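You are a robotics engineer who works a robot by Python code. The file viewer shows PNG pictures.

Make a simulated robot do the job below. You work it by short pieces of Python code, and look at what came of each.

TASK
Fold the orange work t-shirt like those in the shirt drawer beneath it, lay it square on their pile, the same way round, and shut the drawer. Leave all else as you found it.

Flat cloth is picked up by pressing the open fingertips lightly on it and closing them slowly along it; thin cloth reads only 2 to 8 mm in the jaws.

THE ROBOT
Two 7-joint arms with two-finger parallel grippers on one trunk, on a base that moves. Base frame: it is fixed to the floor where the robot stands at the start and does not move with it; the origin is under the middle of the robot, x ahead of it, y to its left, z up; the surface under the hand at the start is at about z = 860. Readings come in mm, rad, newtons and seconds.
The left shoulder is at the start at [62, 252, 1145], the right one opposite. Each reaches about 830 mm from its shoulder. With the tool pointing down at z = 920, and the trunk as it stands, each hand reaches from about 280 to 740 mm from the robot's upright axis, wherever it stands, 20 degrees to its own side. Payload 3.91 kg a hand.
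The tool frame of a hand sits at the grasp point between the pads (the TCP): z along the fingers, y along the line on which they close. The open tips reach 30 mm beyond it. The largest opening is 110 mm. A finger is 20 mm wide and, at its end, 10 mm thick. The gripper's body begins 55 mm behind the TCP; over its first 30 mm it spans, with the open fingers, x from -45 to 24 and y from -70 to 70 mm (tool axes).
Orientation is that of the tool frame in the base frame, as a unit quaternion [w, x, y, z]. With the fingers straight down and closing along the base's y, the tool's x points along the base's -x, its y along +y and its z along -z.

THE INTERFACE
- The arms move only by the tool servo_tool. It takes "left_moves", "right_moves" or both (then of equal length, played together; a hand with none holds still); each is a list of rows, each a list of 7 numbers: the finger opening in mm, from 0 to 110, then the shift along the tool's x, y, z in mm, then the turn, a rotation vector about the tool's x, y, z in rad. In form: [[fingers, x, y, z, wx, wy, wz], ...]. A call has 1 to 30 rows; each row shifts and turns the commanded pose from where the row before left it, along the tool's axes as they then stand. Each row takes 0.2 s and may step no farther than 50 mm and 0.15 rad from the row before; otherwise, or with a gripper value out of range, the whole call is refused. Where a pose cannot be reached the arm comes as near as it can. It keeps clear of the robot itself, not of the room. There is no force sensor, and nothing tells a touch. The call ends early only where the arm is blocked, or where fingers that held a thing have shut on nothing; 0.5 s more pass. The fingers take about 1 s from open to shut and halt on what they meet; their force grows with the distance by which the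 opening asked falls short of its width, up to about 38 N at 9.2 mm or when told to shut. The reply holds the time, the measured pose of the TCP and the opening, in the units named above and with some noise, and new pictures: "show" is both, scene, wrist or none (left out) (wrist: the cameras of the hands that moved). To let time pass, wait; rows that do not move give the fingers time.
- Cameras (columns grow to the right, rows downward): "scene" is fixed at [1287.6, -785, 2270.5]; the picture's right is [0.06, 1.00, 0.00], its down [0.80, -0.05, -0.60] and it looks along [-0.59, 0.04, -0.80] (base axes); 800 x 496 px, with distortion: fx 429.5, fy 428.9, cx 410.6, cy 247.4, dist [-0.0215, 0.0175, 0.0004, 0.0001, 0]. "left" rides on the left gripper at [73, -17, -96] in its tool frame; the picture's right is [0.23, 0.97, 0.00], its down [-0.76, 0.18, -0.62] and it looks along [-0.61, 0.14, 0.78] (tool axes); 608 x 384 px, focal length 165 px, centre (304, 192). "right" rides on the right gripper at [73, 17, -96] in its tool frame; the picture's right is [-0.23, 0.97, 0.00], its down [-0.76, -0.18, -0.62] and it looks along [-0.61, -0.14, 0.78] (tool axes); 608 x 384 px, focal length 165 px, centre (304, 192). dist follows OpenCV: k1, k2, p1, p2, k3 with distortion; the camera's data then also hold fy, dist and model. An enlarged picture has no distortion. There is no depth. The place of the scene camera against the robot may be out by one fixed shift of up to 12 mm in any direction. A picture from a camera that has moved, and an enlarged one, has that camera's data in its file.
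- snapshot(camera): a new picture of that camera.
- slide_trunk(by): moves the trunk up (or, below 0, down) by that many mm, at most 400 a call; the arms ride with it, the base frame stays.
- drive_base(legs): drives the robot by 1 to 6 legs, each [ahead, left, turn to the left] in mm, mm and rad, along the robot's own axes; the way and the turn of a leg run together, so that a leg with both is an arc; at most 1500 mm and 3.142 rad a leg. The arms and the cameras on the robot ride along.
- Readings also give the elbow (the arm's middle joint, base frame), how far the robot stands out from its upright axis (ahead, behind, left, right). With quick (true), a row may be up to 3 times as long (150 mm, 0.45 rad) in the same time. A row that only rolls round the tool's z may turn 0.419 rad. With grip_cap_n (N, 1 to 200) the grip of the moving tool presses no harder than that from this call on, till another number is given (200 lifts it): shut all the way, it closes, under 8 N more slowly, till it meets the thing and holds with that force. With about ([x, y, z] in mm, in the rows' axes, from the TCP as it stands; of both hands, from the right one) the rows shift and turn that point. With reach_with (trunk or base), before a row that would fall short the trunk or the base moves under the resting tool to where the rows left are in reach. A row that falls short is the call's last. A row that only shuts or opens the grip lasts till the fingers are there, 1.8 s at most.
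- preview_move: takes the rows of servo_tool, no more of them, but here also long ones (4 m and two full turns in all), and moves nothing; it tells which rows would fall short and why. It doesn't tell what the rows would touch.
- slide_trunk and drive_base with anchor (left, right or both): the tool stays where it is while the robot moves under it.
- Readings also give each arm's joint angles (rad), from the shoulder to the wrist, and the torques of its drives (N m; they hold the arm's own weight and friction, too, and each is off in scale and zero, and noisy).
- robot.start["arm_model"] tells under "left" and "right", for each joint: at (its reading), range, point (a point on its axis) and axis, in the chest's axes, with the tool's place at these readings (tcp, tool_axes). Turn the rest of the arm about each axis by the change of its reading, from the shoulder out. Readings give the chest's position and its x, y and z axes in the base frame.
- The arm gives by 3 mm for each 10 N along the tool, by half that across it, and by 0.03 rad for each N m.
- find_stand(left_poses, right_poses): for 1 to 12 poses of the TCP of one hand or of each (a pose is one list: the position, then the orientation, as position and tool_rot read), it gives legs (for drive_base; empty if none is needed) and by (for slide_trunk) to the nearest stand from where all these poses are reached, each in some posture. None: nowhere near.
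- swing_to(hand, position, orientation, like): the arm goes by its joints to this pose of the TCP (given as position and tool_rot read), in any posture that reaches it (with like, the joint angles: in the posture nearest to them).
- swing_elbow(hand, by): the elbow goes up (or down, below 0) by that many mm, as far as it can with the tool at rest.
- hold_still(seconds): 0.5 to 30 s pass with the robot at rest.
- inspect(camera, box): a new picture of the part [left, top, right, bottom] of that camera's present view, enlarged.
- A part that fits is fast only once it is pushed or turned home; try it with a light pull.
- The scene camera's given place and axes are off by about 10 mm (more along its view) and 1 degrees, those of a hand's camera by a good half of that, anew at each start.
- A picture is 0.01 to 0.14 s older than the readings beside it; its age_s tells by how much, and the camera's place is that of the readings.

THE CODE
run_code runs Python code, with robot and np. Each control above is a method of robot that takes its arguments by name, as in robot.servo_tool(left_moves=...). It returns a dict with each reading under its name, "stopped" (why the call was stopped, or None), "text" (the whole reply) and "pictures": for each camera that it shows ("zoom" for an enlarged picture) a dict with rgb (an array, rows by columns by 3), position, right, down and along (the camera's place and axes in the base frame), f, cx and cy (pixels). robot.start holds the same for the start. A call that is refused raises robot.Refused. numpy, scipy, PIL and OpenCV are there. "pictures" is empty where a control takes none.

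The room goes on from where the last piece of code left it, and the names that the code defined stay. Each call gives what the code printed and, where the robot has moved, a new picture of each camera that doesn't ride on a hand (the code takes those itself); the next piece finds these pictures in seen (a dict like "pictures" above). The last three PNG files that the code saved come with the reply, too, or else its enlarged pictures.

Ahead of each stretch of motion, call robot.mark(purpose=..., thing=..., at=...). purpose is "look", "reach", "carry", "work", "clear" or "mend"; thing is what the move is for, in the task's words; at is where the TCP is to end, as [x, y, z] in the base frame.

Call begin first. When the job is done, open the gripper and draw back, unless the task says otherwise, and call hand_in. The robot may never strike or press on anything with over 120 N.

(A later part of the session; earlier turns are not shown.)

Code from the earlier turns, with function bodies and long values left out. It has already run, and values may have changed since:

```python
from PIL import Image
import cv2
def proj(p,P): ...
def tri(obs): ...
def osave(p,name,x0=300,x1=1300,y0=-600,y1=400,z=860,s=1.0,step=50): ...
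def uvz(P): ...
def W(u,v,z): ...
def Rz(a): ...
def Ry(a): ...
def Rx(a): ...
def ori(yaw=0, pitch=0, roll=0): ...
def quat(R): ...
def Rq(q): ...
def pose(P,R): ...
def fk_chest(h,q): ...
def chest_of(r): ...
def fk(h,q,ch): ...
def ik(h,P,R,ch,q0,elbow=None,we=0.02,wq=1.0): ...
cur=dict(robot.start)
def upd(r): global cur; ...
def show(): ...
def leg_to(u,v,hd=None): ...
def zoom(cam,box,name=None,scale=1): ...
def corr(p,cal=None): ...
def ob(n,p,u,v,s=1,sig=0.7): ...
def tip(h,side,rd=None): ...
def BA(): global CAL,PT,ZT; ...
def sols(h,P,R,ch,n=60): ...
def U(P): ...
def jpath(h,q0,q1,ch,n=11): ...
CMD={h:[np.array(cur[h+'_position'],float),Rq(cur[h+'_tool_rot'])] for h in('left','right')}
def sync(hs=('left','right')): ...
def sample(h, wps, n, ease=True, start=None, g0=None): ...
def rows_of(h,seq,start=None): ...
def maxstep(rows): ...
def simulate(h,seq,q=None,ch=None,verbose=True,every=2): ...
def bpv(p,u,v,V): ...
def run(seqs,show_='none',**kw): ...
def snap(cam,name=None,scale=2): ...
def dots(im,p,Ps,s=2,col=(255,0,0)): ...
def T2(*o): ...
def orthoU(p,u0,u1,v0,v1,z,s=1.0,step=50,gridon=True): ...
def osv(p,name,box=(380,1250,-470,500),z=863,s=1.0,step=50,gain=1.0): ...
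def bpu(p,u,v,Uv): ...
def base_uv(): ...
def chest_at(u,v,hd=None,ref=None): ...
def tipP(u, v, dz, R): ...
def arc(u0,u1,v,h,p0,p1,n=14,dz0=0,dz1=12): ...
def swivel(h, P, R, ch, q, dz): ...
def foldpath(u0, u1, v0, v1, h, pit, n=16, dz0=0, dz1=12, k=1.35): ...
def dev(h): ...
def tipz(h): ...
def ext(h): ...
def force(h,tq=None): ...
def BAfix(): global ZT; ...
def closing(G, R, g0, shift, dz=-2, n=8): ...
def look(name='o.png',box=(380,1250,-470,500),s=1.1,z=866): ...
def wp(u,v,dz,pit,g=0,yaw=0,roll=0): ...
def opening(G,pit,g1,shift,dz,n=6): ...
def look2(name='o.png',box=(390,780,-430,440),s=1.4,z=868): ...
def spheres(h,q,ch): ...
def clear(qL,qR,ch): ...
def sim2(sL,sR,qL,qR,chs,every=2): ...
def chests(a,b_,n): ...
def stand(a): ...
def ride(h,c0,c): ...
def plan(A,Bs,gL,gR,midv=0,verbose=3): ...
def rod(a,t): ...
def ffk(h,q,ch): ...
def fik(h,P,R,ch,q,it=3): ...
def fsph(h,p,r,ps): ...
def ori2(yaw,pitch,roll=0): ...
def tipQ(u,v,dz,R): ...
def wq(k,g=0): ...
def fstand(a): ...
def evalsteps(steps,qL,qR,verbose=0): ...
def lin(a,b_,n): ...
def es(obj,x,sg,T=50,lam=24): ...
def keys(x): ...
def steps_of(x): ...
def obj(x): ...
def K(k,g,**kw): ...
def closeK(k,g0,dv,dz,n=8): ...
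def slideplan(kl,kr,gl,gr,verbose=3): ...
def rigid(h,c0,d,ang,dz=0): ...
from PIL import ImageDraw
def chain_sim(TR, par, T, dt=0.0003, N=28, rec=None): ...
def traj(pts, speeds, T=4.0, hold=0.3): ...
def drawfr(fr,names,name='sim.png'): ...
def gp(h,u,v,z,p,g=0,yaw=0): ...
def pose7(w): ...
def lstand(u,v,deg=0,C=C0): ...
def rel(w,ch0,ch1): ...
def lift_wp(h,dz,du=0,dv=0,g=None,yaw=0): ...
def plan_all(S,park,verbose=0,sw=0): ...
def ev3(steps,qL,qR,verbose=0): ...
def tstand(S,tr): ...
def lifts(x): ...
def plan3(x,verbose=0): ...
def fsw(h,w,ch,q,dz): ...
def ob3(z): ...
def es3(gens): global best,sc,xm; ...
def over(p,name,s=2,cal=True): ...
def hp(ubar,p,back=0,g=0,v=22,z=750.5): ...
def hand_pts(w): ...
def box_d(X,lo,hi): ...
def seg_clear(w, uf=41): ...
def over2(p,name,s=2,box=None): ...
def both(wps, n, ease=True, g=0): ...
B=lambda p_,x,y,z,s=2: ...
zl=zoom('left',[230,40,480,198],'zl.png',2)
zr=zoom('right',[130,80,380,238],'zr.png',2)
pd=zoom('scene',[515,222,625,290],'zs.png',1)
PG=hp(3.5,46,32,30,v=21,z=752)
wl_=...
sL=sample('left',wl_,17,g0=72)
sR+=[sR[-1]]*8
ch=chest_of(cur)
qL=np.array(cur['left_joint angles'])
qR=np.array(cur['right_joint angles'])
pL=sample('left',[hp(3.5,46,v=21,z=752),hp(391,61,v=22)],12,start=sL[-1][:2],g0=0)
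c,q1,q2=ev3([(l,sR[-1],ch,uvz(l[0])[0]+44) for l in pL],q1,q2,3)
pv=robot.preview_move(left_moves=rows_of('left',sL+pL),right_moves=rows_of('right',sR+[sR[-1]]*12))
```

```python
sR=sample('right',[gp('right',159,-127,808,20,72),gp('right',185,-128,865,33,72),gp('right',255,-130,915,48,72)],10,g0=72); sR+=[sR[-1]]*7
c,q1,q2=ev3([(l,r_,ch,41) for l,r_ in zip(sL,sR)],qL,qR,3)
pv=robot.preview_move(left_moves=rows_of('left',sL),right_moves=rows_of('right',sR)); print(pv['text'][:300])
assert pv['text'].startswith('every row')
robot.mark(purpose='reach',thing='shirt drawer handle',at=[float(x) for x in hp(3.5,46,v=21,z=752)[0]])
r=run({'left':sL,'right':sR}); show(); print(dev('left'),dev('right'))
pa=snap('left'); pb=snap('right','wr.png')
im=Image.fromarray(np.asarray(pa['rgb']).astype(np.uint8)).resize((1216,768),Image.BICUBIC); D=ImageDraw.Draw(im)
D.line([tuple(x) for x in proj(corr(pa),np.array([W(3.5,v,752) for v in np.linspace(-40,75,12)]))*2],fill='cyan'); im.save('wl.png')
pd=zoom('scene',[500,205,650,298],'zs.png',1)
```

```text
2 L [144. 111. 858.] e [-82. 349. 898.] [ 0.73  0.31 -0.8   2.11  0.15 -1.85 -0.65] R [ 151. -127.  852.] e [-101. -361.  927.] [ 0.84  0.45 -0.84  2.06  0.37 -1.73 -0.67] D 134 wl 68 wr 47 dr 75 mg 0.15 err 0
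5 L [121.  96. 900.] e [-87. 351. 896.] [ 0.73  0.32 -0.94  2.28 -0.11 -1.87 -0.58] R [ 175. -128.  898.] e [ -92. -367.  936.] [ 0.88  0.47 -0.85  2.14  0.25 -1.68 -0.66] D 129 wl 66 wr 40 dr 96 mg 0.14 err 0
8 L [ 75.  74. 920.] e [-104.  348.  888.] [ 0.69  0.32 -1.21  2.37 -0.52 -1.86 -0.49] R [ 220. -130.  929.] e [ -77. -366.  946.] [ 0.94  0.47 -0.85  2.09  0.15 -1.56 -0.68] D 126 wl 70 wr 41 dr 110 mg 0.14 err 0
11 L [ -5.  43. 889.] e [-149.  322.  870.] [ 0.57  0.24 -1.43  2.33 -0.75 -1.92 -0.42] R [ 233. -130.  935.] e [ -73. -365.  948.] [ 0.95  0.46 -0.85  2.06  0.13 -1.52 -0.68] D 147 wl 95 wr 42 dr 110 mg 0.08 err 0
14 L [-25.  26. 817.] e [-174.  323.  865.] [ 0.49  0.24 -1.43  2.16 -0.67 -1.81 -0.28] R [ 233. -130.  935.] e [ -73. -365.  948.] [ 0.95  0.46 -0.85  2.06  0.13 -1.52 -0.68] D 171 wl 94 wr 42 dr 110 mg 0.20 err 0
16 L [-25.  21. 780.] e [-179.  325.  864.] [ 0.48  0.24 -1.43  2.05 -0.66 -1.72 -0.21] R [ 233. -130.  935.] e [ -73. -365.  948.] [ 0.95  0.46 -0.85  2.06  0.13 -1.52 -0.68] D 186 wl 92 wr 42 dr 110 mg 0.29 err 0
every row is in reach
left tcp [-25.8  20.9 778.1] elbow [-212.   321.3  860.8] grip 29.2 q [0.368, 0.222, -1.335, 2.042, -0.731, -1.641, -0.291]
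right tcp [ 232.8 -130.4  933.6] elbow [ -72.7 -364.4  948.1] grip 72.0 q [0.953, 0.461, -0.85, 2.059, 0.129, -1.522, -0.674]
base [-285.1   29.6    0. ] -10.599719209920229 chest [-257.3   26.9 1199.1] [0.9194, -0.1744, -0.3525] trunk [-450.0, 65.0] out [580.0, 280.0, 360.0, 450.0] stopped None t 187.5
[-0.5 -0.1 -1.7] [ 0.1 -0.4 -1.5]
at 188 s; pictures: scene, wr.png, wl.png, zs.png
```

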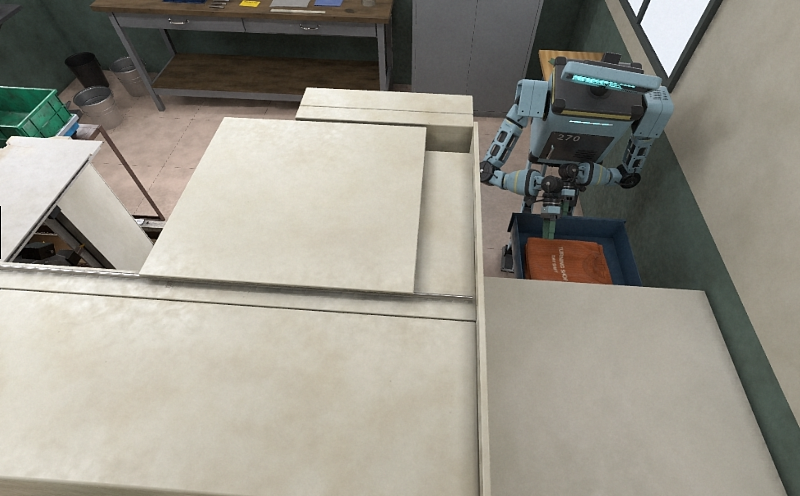

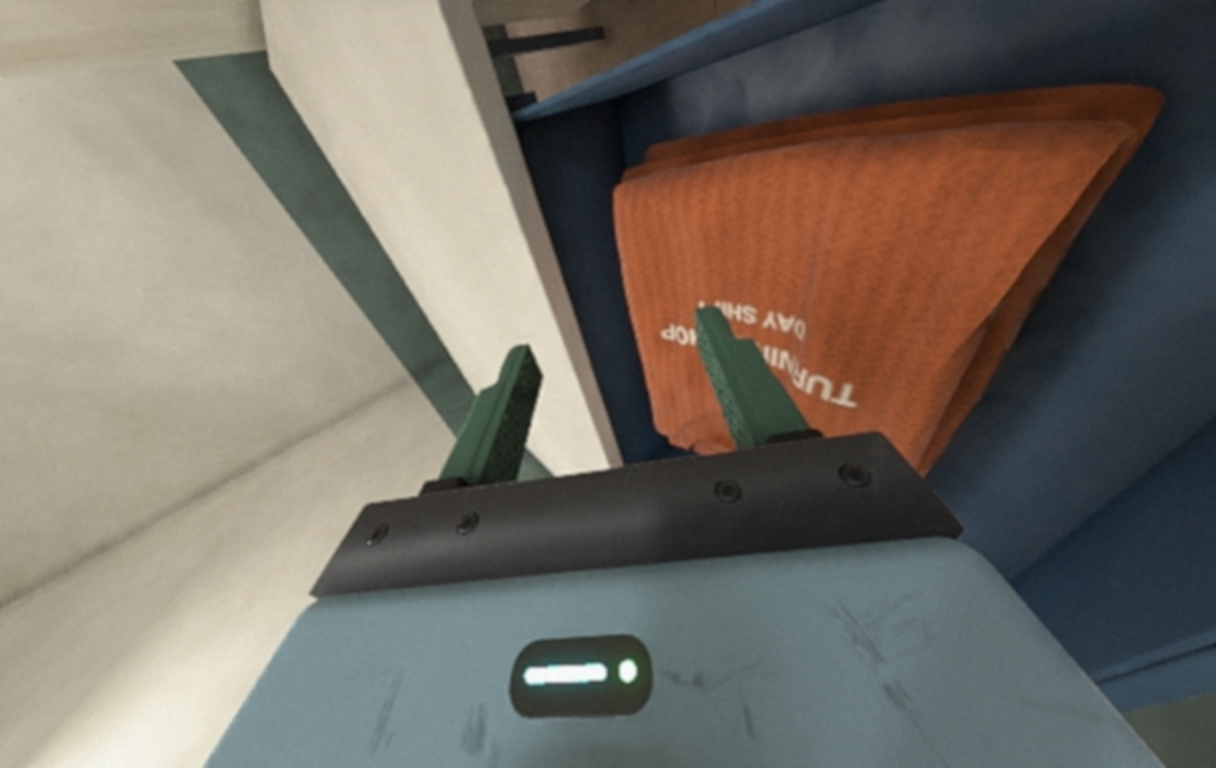

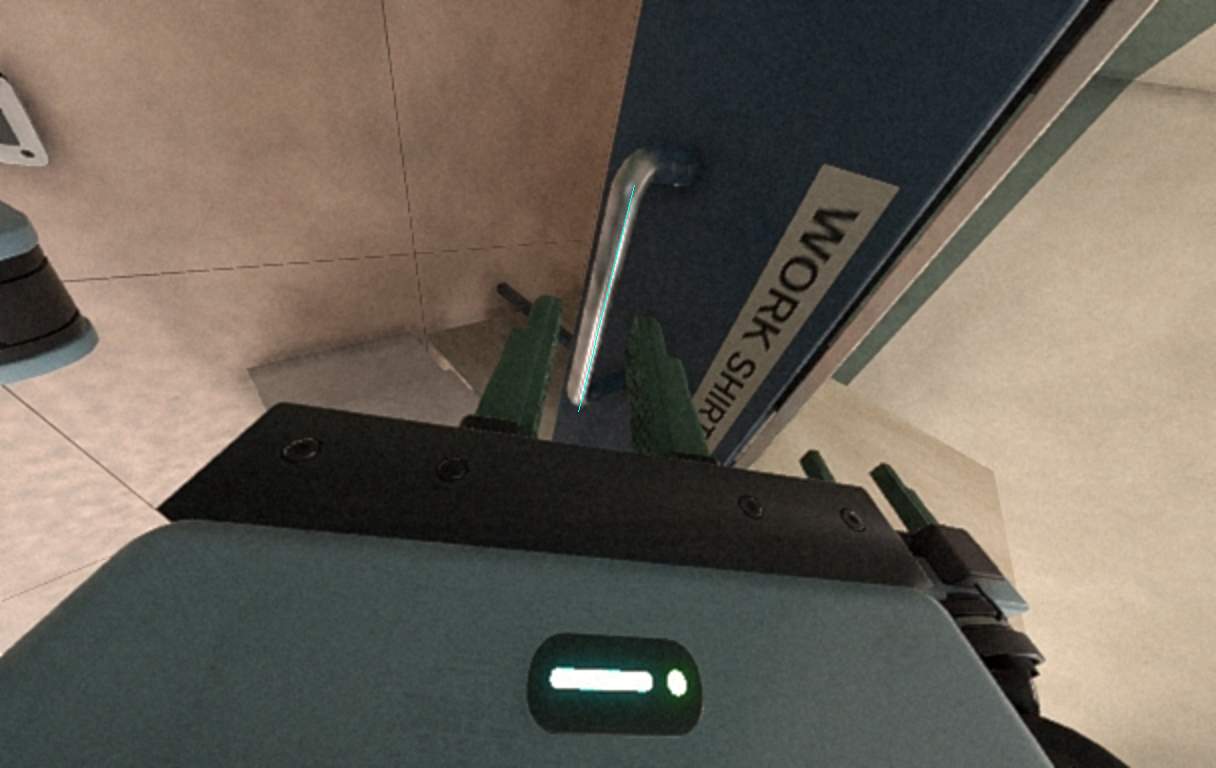

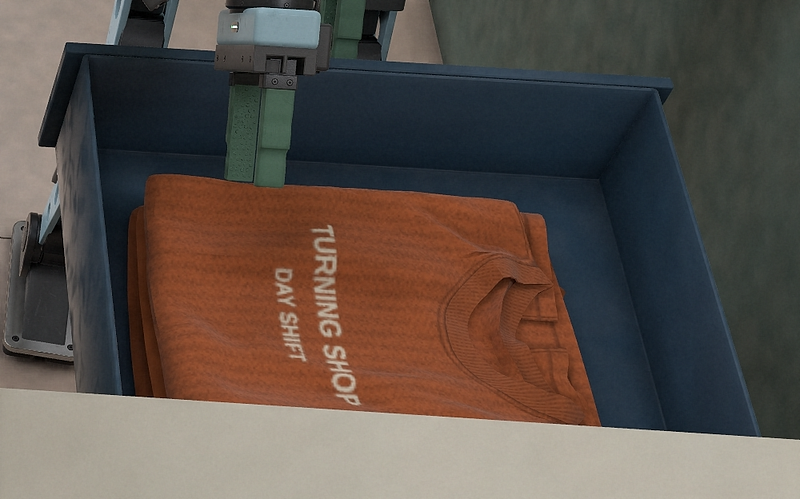

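```python
sL=sample('left',[hp(3.5,46,0,27,v=21,z=752)],3,g0=30); sL+=[(sL[-1][0],sL[-1][1],0)]
r=run({'left':sL}); print(cur['left_grip_width'],dev('left'))
assert 8<cur['left_grip_width']<15
pL=sample('left',[hp(380,61,v=22,z=750.5)],14,g0=0)+[hp(388,61,v=22,z=750.5),hp(393,61,v=22,z=750.5)]
print(maxstep(rows_of('left',pL)))
robot.mark(purpose='work',thing='shirt drawer',at=[float(x) for x in pL[-1][0]])
r=run({'left':pL}); show(); print(dev('left'),cur['left_torques'] if 'left_torques' in cur else [k for k in cur if 'left' in k])
pa=snap('left','wl.png'); pb=snap('right','wr.png')
```

```text
11.7 [ 0.5 -0.9 -0.9]
(32.8, 0.023)
left tcp [384.8  23.5 752.7] elbow [  1.7 213.  953.9] grip 11.7 q [1.08, -0.079, -1.009, 0.752, -0.539, -0.754, -0.138]
right tcp [ 232.2 -130.1  934.2] elbow [ -72.8 -364.2  947.1] grip 72.0 q [0.955, 0.461, -0.848, 2.061, 0.129, -1.525, -0.674]
base [-285.1   29.5    0. ] -10.599719209920229 chest [-257.6   27.  1198.6] [0.9192, -0.1745, -0.3531] trunk [-450.0, 65.0] out [700.0, 280.0, 310.0, 450.0] stopped None t 192.8
[-1.2  1.5 -1.7] ['left_position', 'left_tool_rot', 'left_grip_width', 'left_joint angles', 'left_joint torques', 'left_elbow', 'trunk travel left (down, up)', "left joints allow a turn about the tool's z of"]
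at 193 s; pictures: scene, wl.png, wr.png
```

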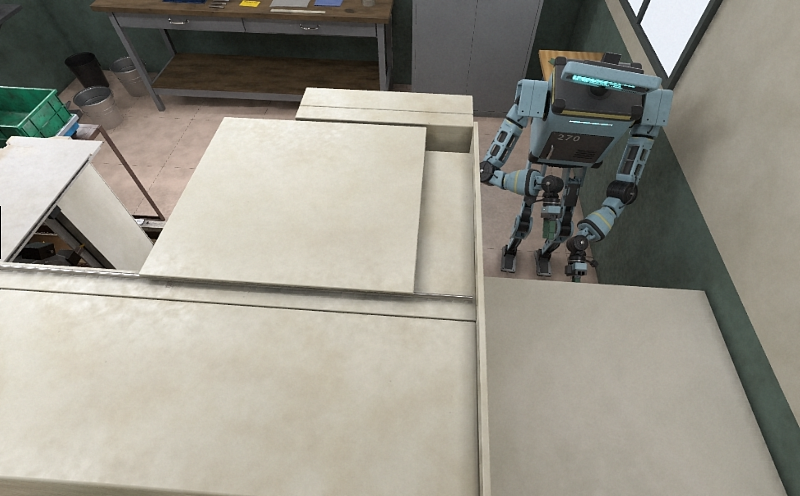

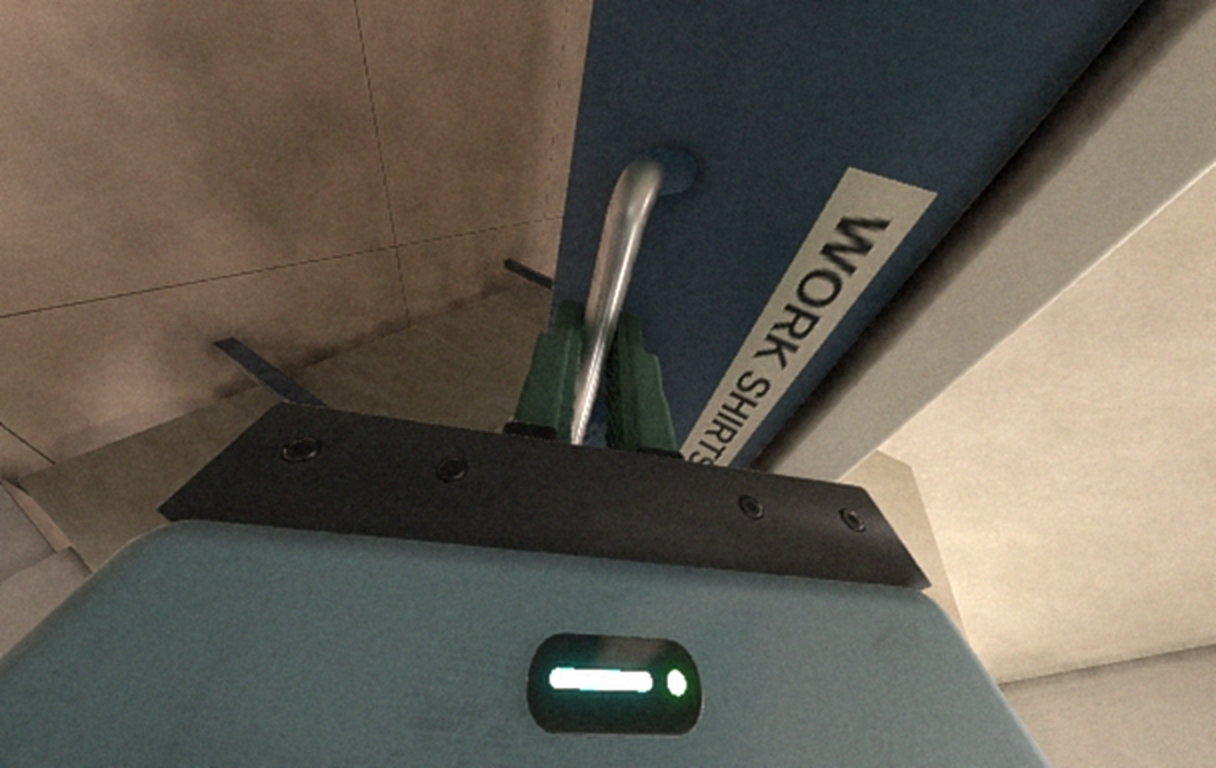

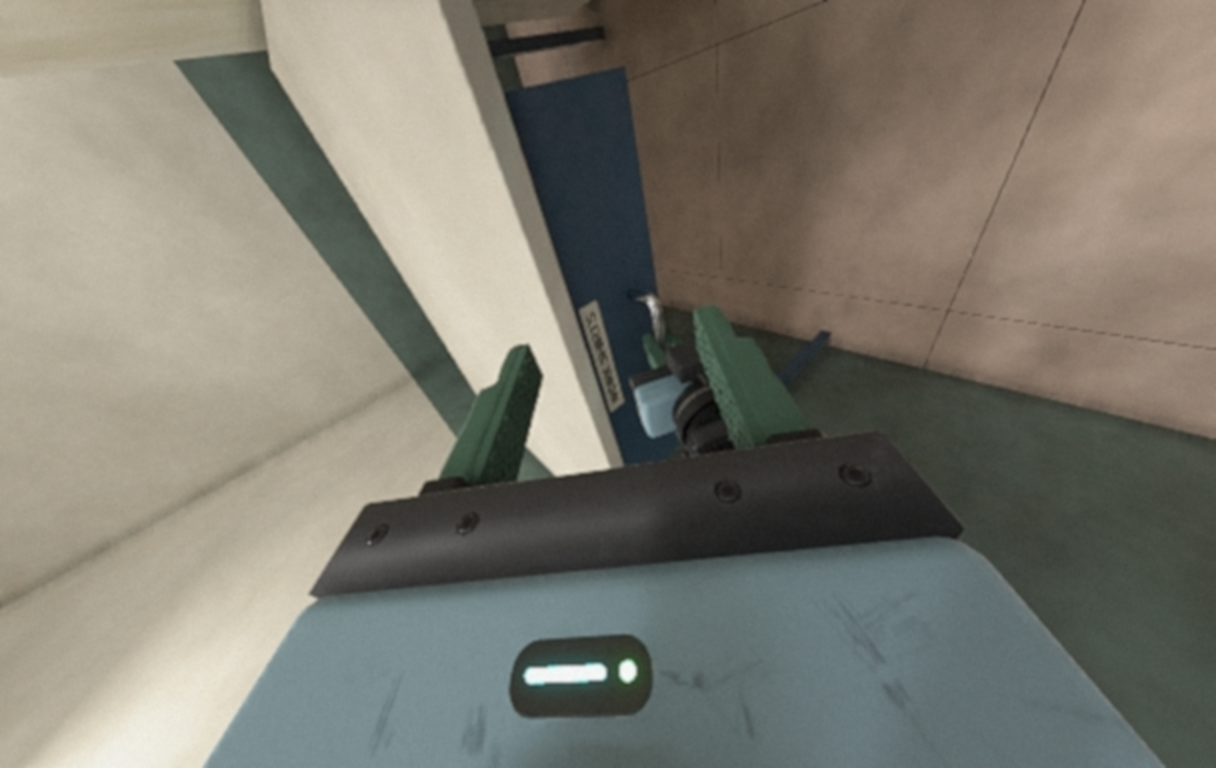

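```python
t0_=np.array(cur['left_joint torques']); p0_=uvz(cur['left_position']); z0=zoom('left',[260,50,480,230])
r=run({'left':[hp(398,61,v=22.5,z=750.5)]}); 
print(p0_,uvz(cur['left_position']),dev('left'),t0_,np.array(cur['left_joint torques']),cur['left_grip_width'])
z1=zoom('left',[260,50,480,230])
Image.fromarray(np.hstack([z0['rgb'],z1['rgb']]).astype(np.uint8)).save('w.png')
```

```text
[384.8  23.5 752.7] [384.8  23.5 752.7] [-6.2  1.  -1.7] [17.36 -7.33  3.99  6.6  -0.58  0.89 -0.25] [20.99 -5.45  5.54  6.67 -1.15  1.3  -0.2 ] 11.7
at 193 s; pictures: scene, w.png
```

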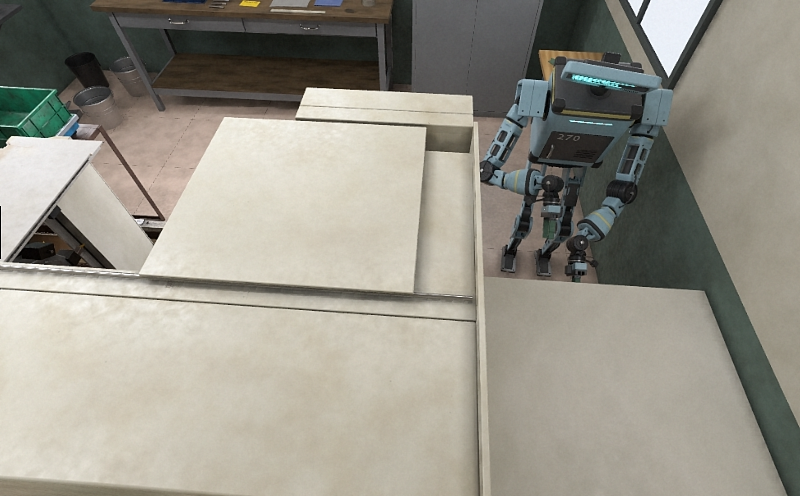

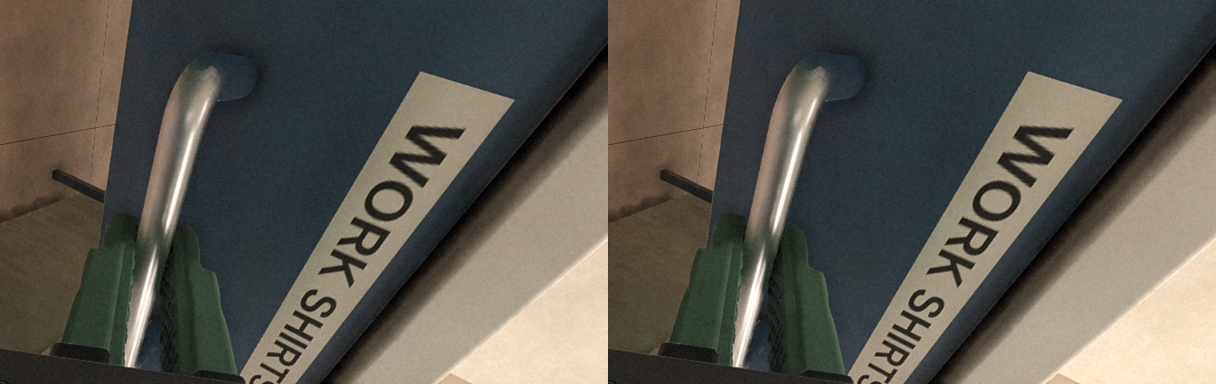

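```python
a=hp(392.5,61,0,0,v=23,z=750.5)
sL=[a,(a[0],a[1],28)]+sample('left',[(a[0]-a[1][:,2]*45,a[1],30),gp('left',255,70,850,58,72)],8,start=a[:2],g0=28)
print(maxstep(rows_of('left',sL)),[uvz(s[0]).round() for s in sL[:5]],[round(s[2]) for s in sL])
ch=chest_of(cur); c,q1,q2=ev3([(l,(CMD['right'][0],CMD['right'][1],72),ch,427) for l in sL],np.array(cur['left_joint angles']),np.array(cur['right_joint angles']),3)
robot.mark(purpose='clear',thing='shirt drawer',at=[float(x) for x in sL[-1][0]])
pb0=zoom('right',[230,20,400,240])
r=run({'left':sL}); show()
pb1=zoom('right',[230,20,400,240]); pa=snap('left','wl.png')
Image.fromarray(np.hstack([pb0['rgb'],pb1['rgb']]).astype(np.uint8)).save('w.png')
```

```text
(30.2, 0.01) [array([386.,  23., 754.]), array([386.,  23., 754.]), array([369.,  22., 763.]), array([349.,  23., 774.]), array([326.,  25., 789.])] [0, 28, 29, 30, 37, 45, 53, 61, 67, 72]
2 L [369.  22. 763.] e [ -8. 229. 943.] [ 1.04 -0.03 -1.01  0.9  -0.51 -0.83 -0.19] R [ 233. -130.  935.] e [ -74. -365.  948.] [ 0.96  0.46 -0.85  2.06  0.14 -1.52 -0.68] D 98 wl 140 wr 43 dr 172 mg 0.37 err 0
5 L [302.  31. 806.] e [-41. 282. 914.] [ 0.9   0.12 -1.01  1.41 -0.44 -1.11 -0.35] R [ 233. -130.  935.] e [ -74. -365.  948.] [ 0.96  0.46 -0.85  2.06  0.14 -1.52 -0.68] D 77 wl 135 wr 43 dr 244 mg 0.46 err 0
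8 L [242.  61. 854.] e [-65. 328. 903.] [ 0.81  0.26 -0.99  1.8  -0.38 -1.34 -0.46] R [ 233. -130.  935.] e [ -74. -365.  948.] [ 0.96  0.46 -0.85  2.06  0.14 -1.52 -0.68] D 110 wl 89 wr 43 dr 315 mg 0.46 err 0
9 L [230.  70. 866.] e [-70. 338. 903.] [ 0.79  0.29 -0.99  1.89 -0.36 -1.39 -0.48] R [ 233. -130.  935.] e [ -74. -365.  948.] [ 0.96  0.46 -0.85  2.06  0.14 -1.52 -0.68] D 118 wl 79 wr 43 dr 330 mg 0.46 err 0
left tcp [229.2  71.1 863.8] elbow [-65.8 343.4 905. ] grip 71.8 q [0.803, 0.302, -1.005, 1.894, -0.356, -1.391, -0.459]
right tcp [ 232.6 -130.3  933.9] elbow [ -72.8 -364.2  947.1] grip 72.0 q [0.955, 0.461, -0.848, 2.061, 0.129, -1.525, -0.674]
base [-285.1   29.6    0. ] -10.599719209920229 chest [-257.2   26.7 1198.6] [0.919, -0.1744, -0.3536] trunk [-450.0, 65.0] out [580.0, 280.0, 390.0, 450.0] stopped None t 195.9
at 196 s; pictures: scene, wl.png, w.png
```

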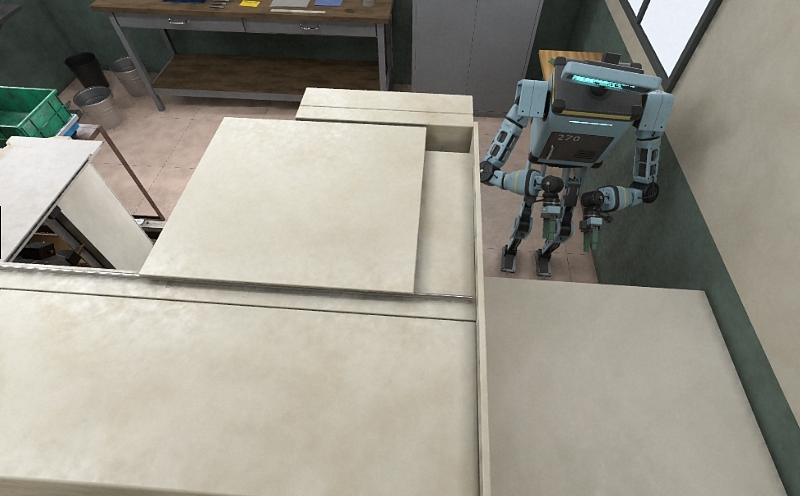

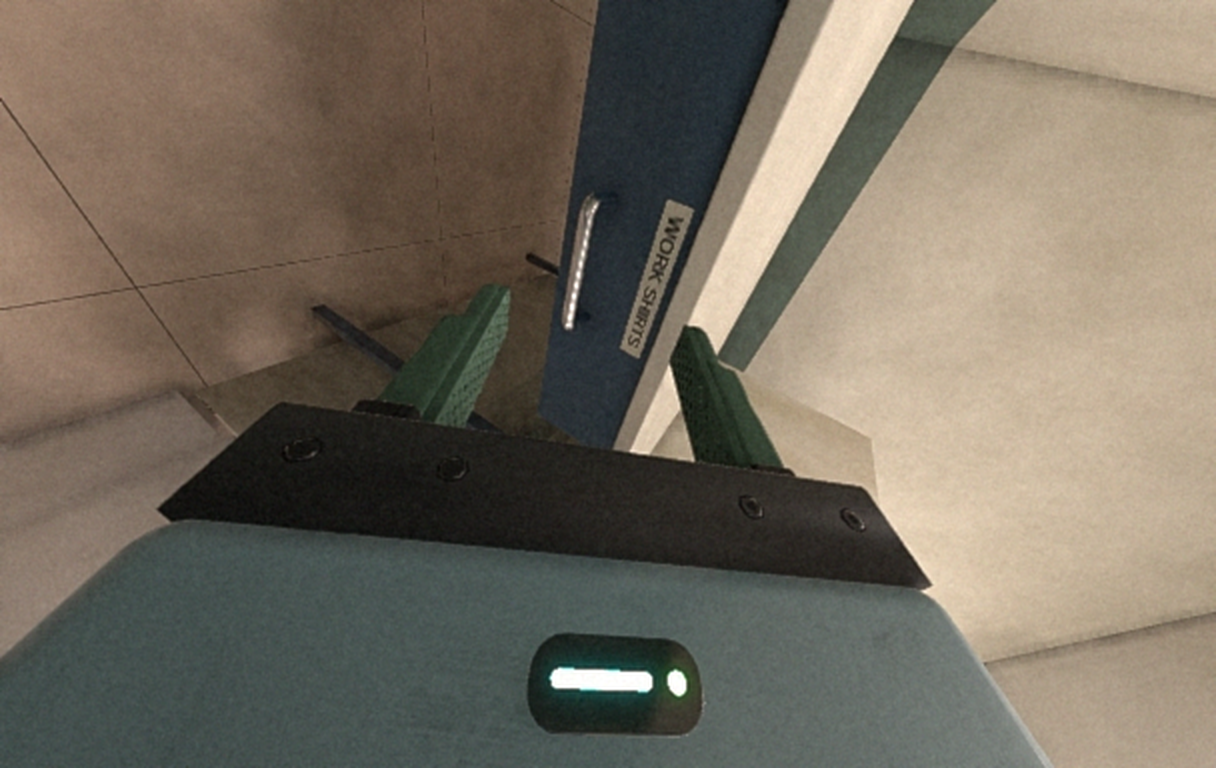

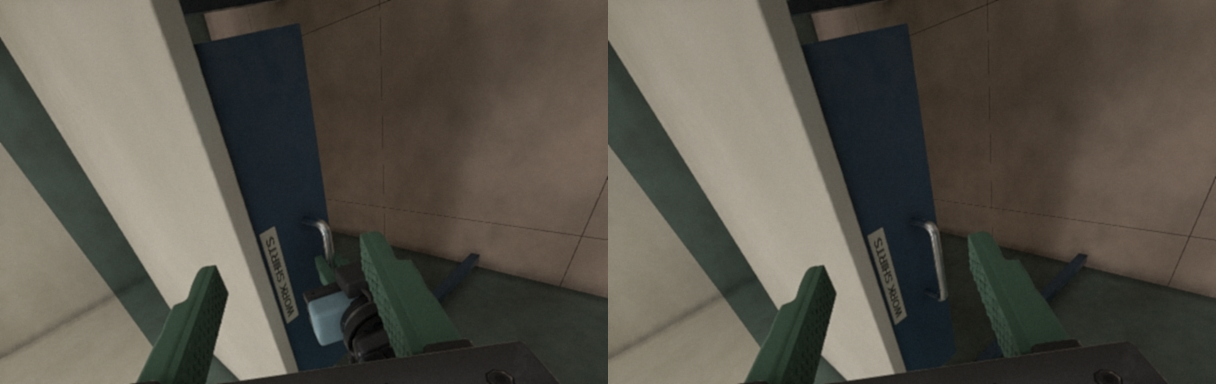

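```python
a=np.asarray(robot.start['pictures']['scene']['rgb']).astype(np.uint8); b=np.asarray(snap('scene')['rgb']).astype(np.uint8)
d=np.abs(cv2.GaussianBlur(a,(5,5),0).astype(int)-cv2.GaussianBlur(b,(5,5),0).astype(int)).max(2)
Image.fromarray(np.vstack([np.hstack([a,b]),np.hstack([np.repeat(np.clip(d*5,0,255).astype(np.uint8)[...,None],3,2),np.zeros_like(a)])])).save('cmp.png')
```

```text
at 196 s; pictures: cmp.png
```

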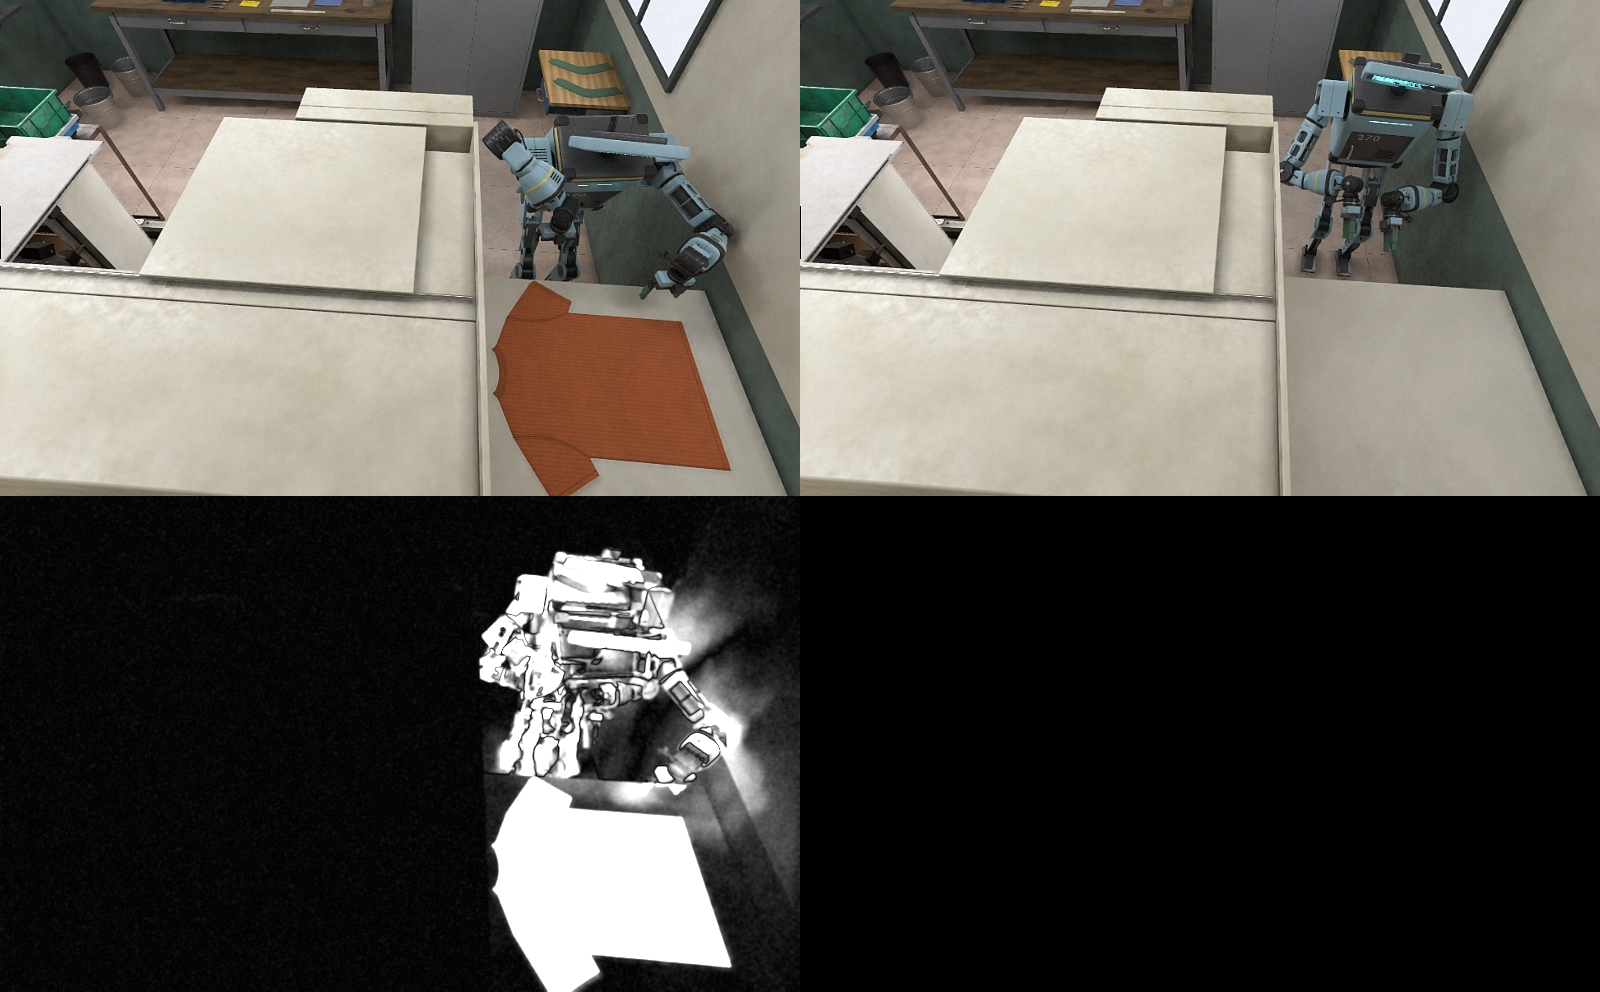

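Request:
hand_in()

```text
Handed in.
```

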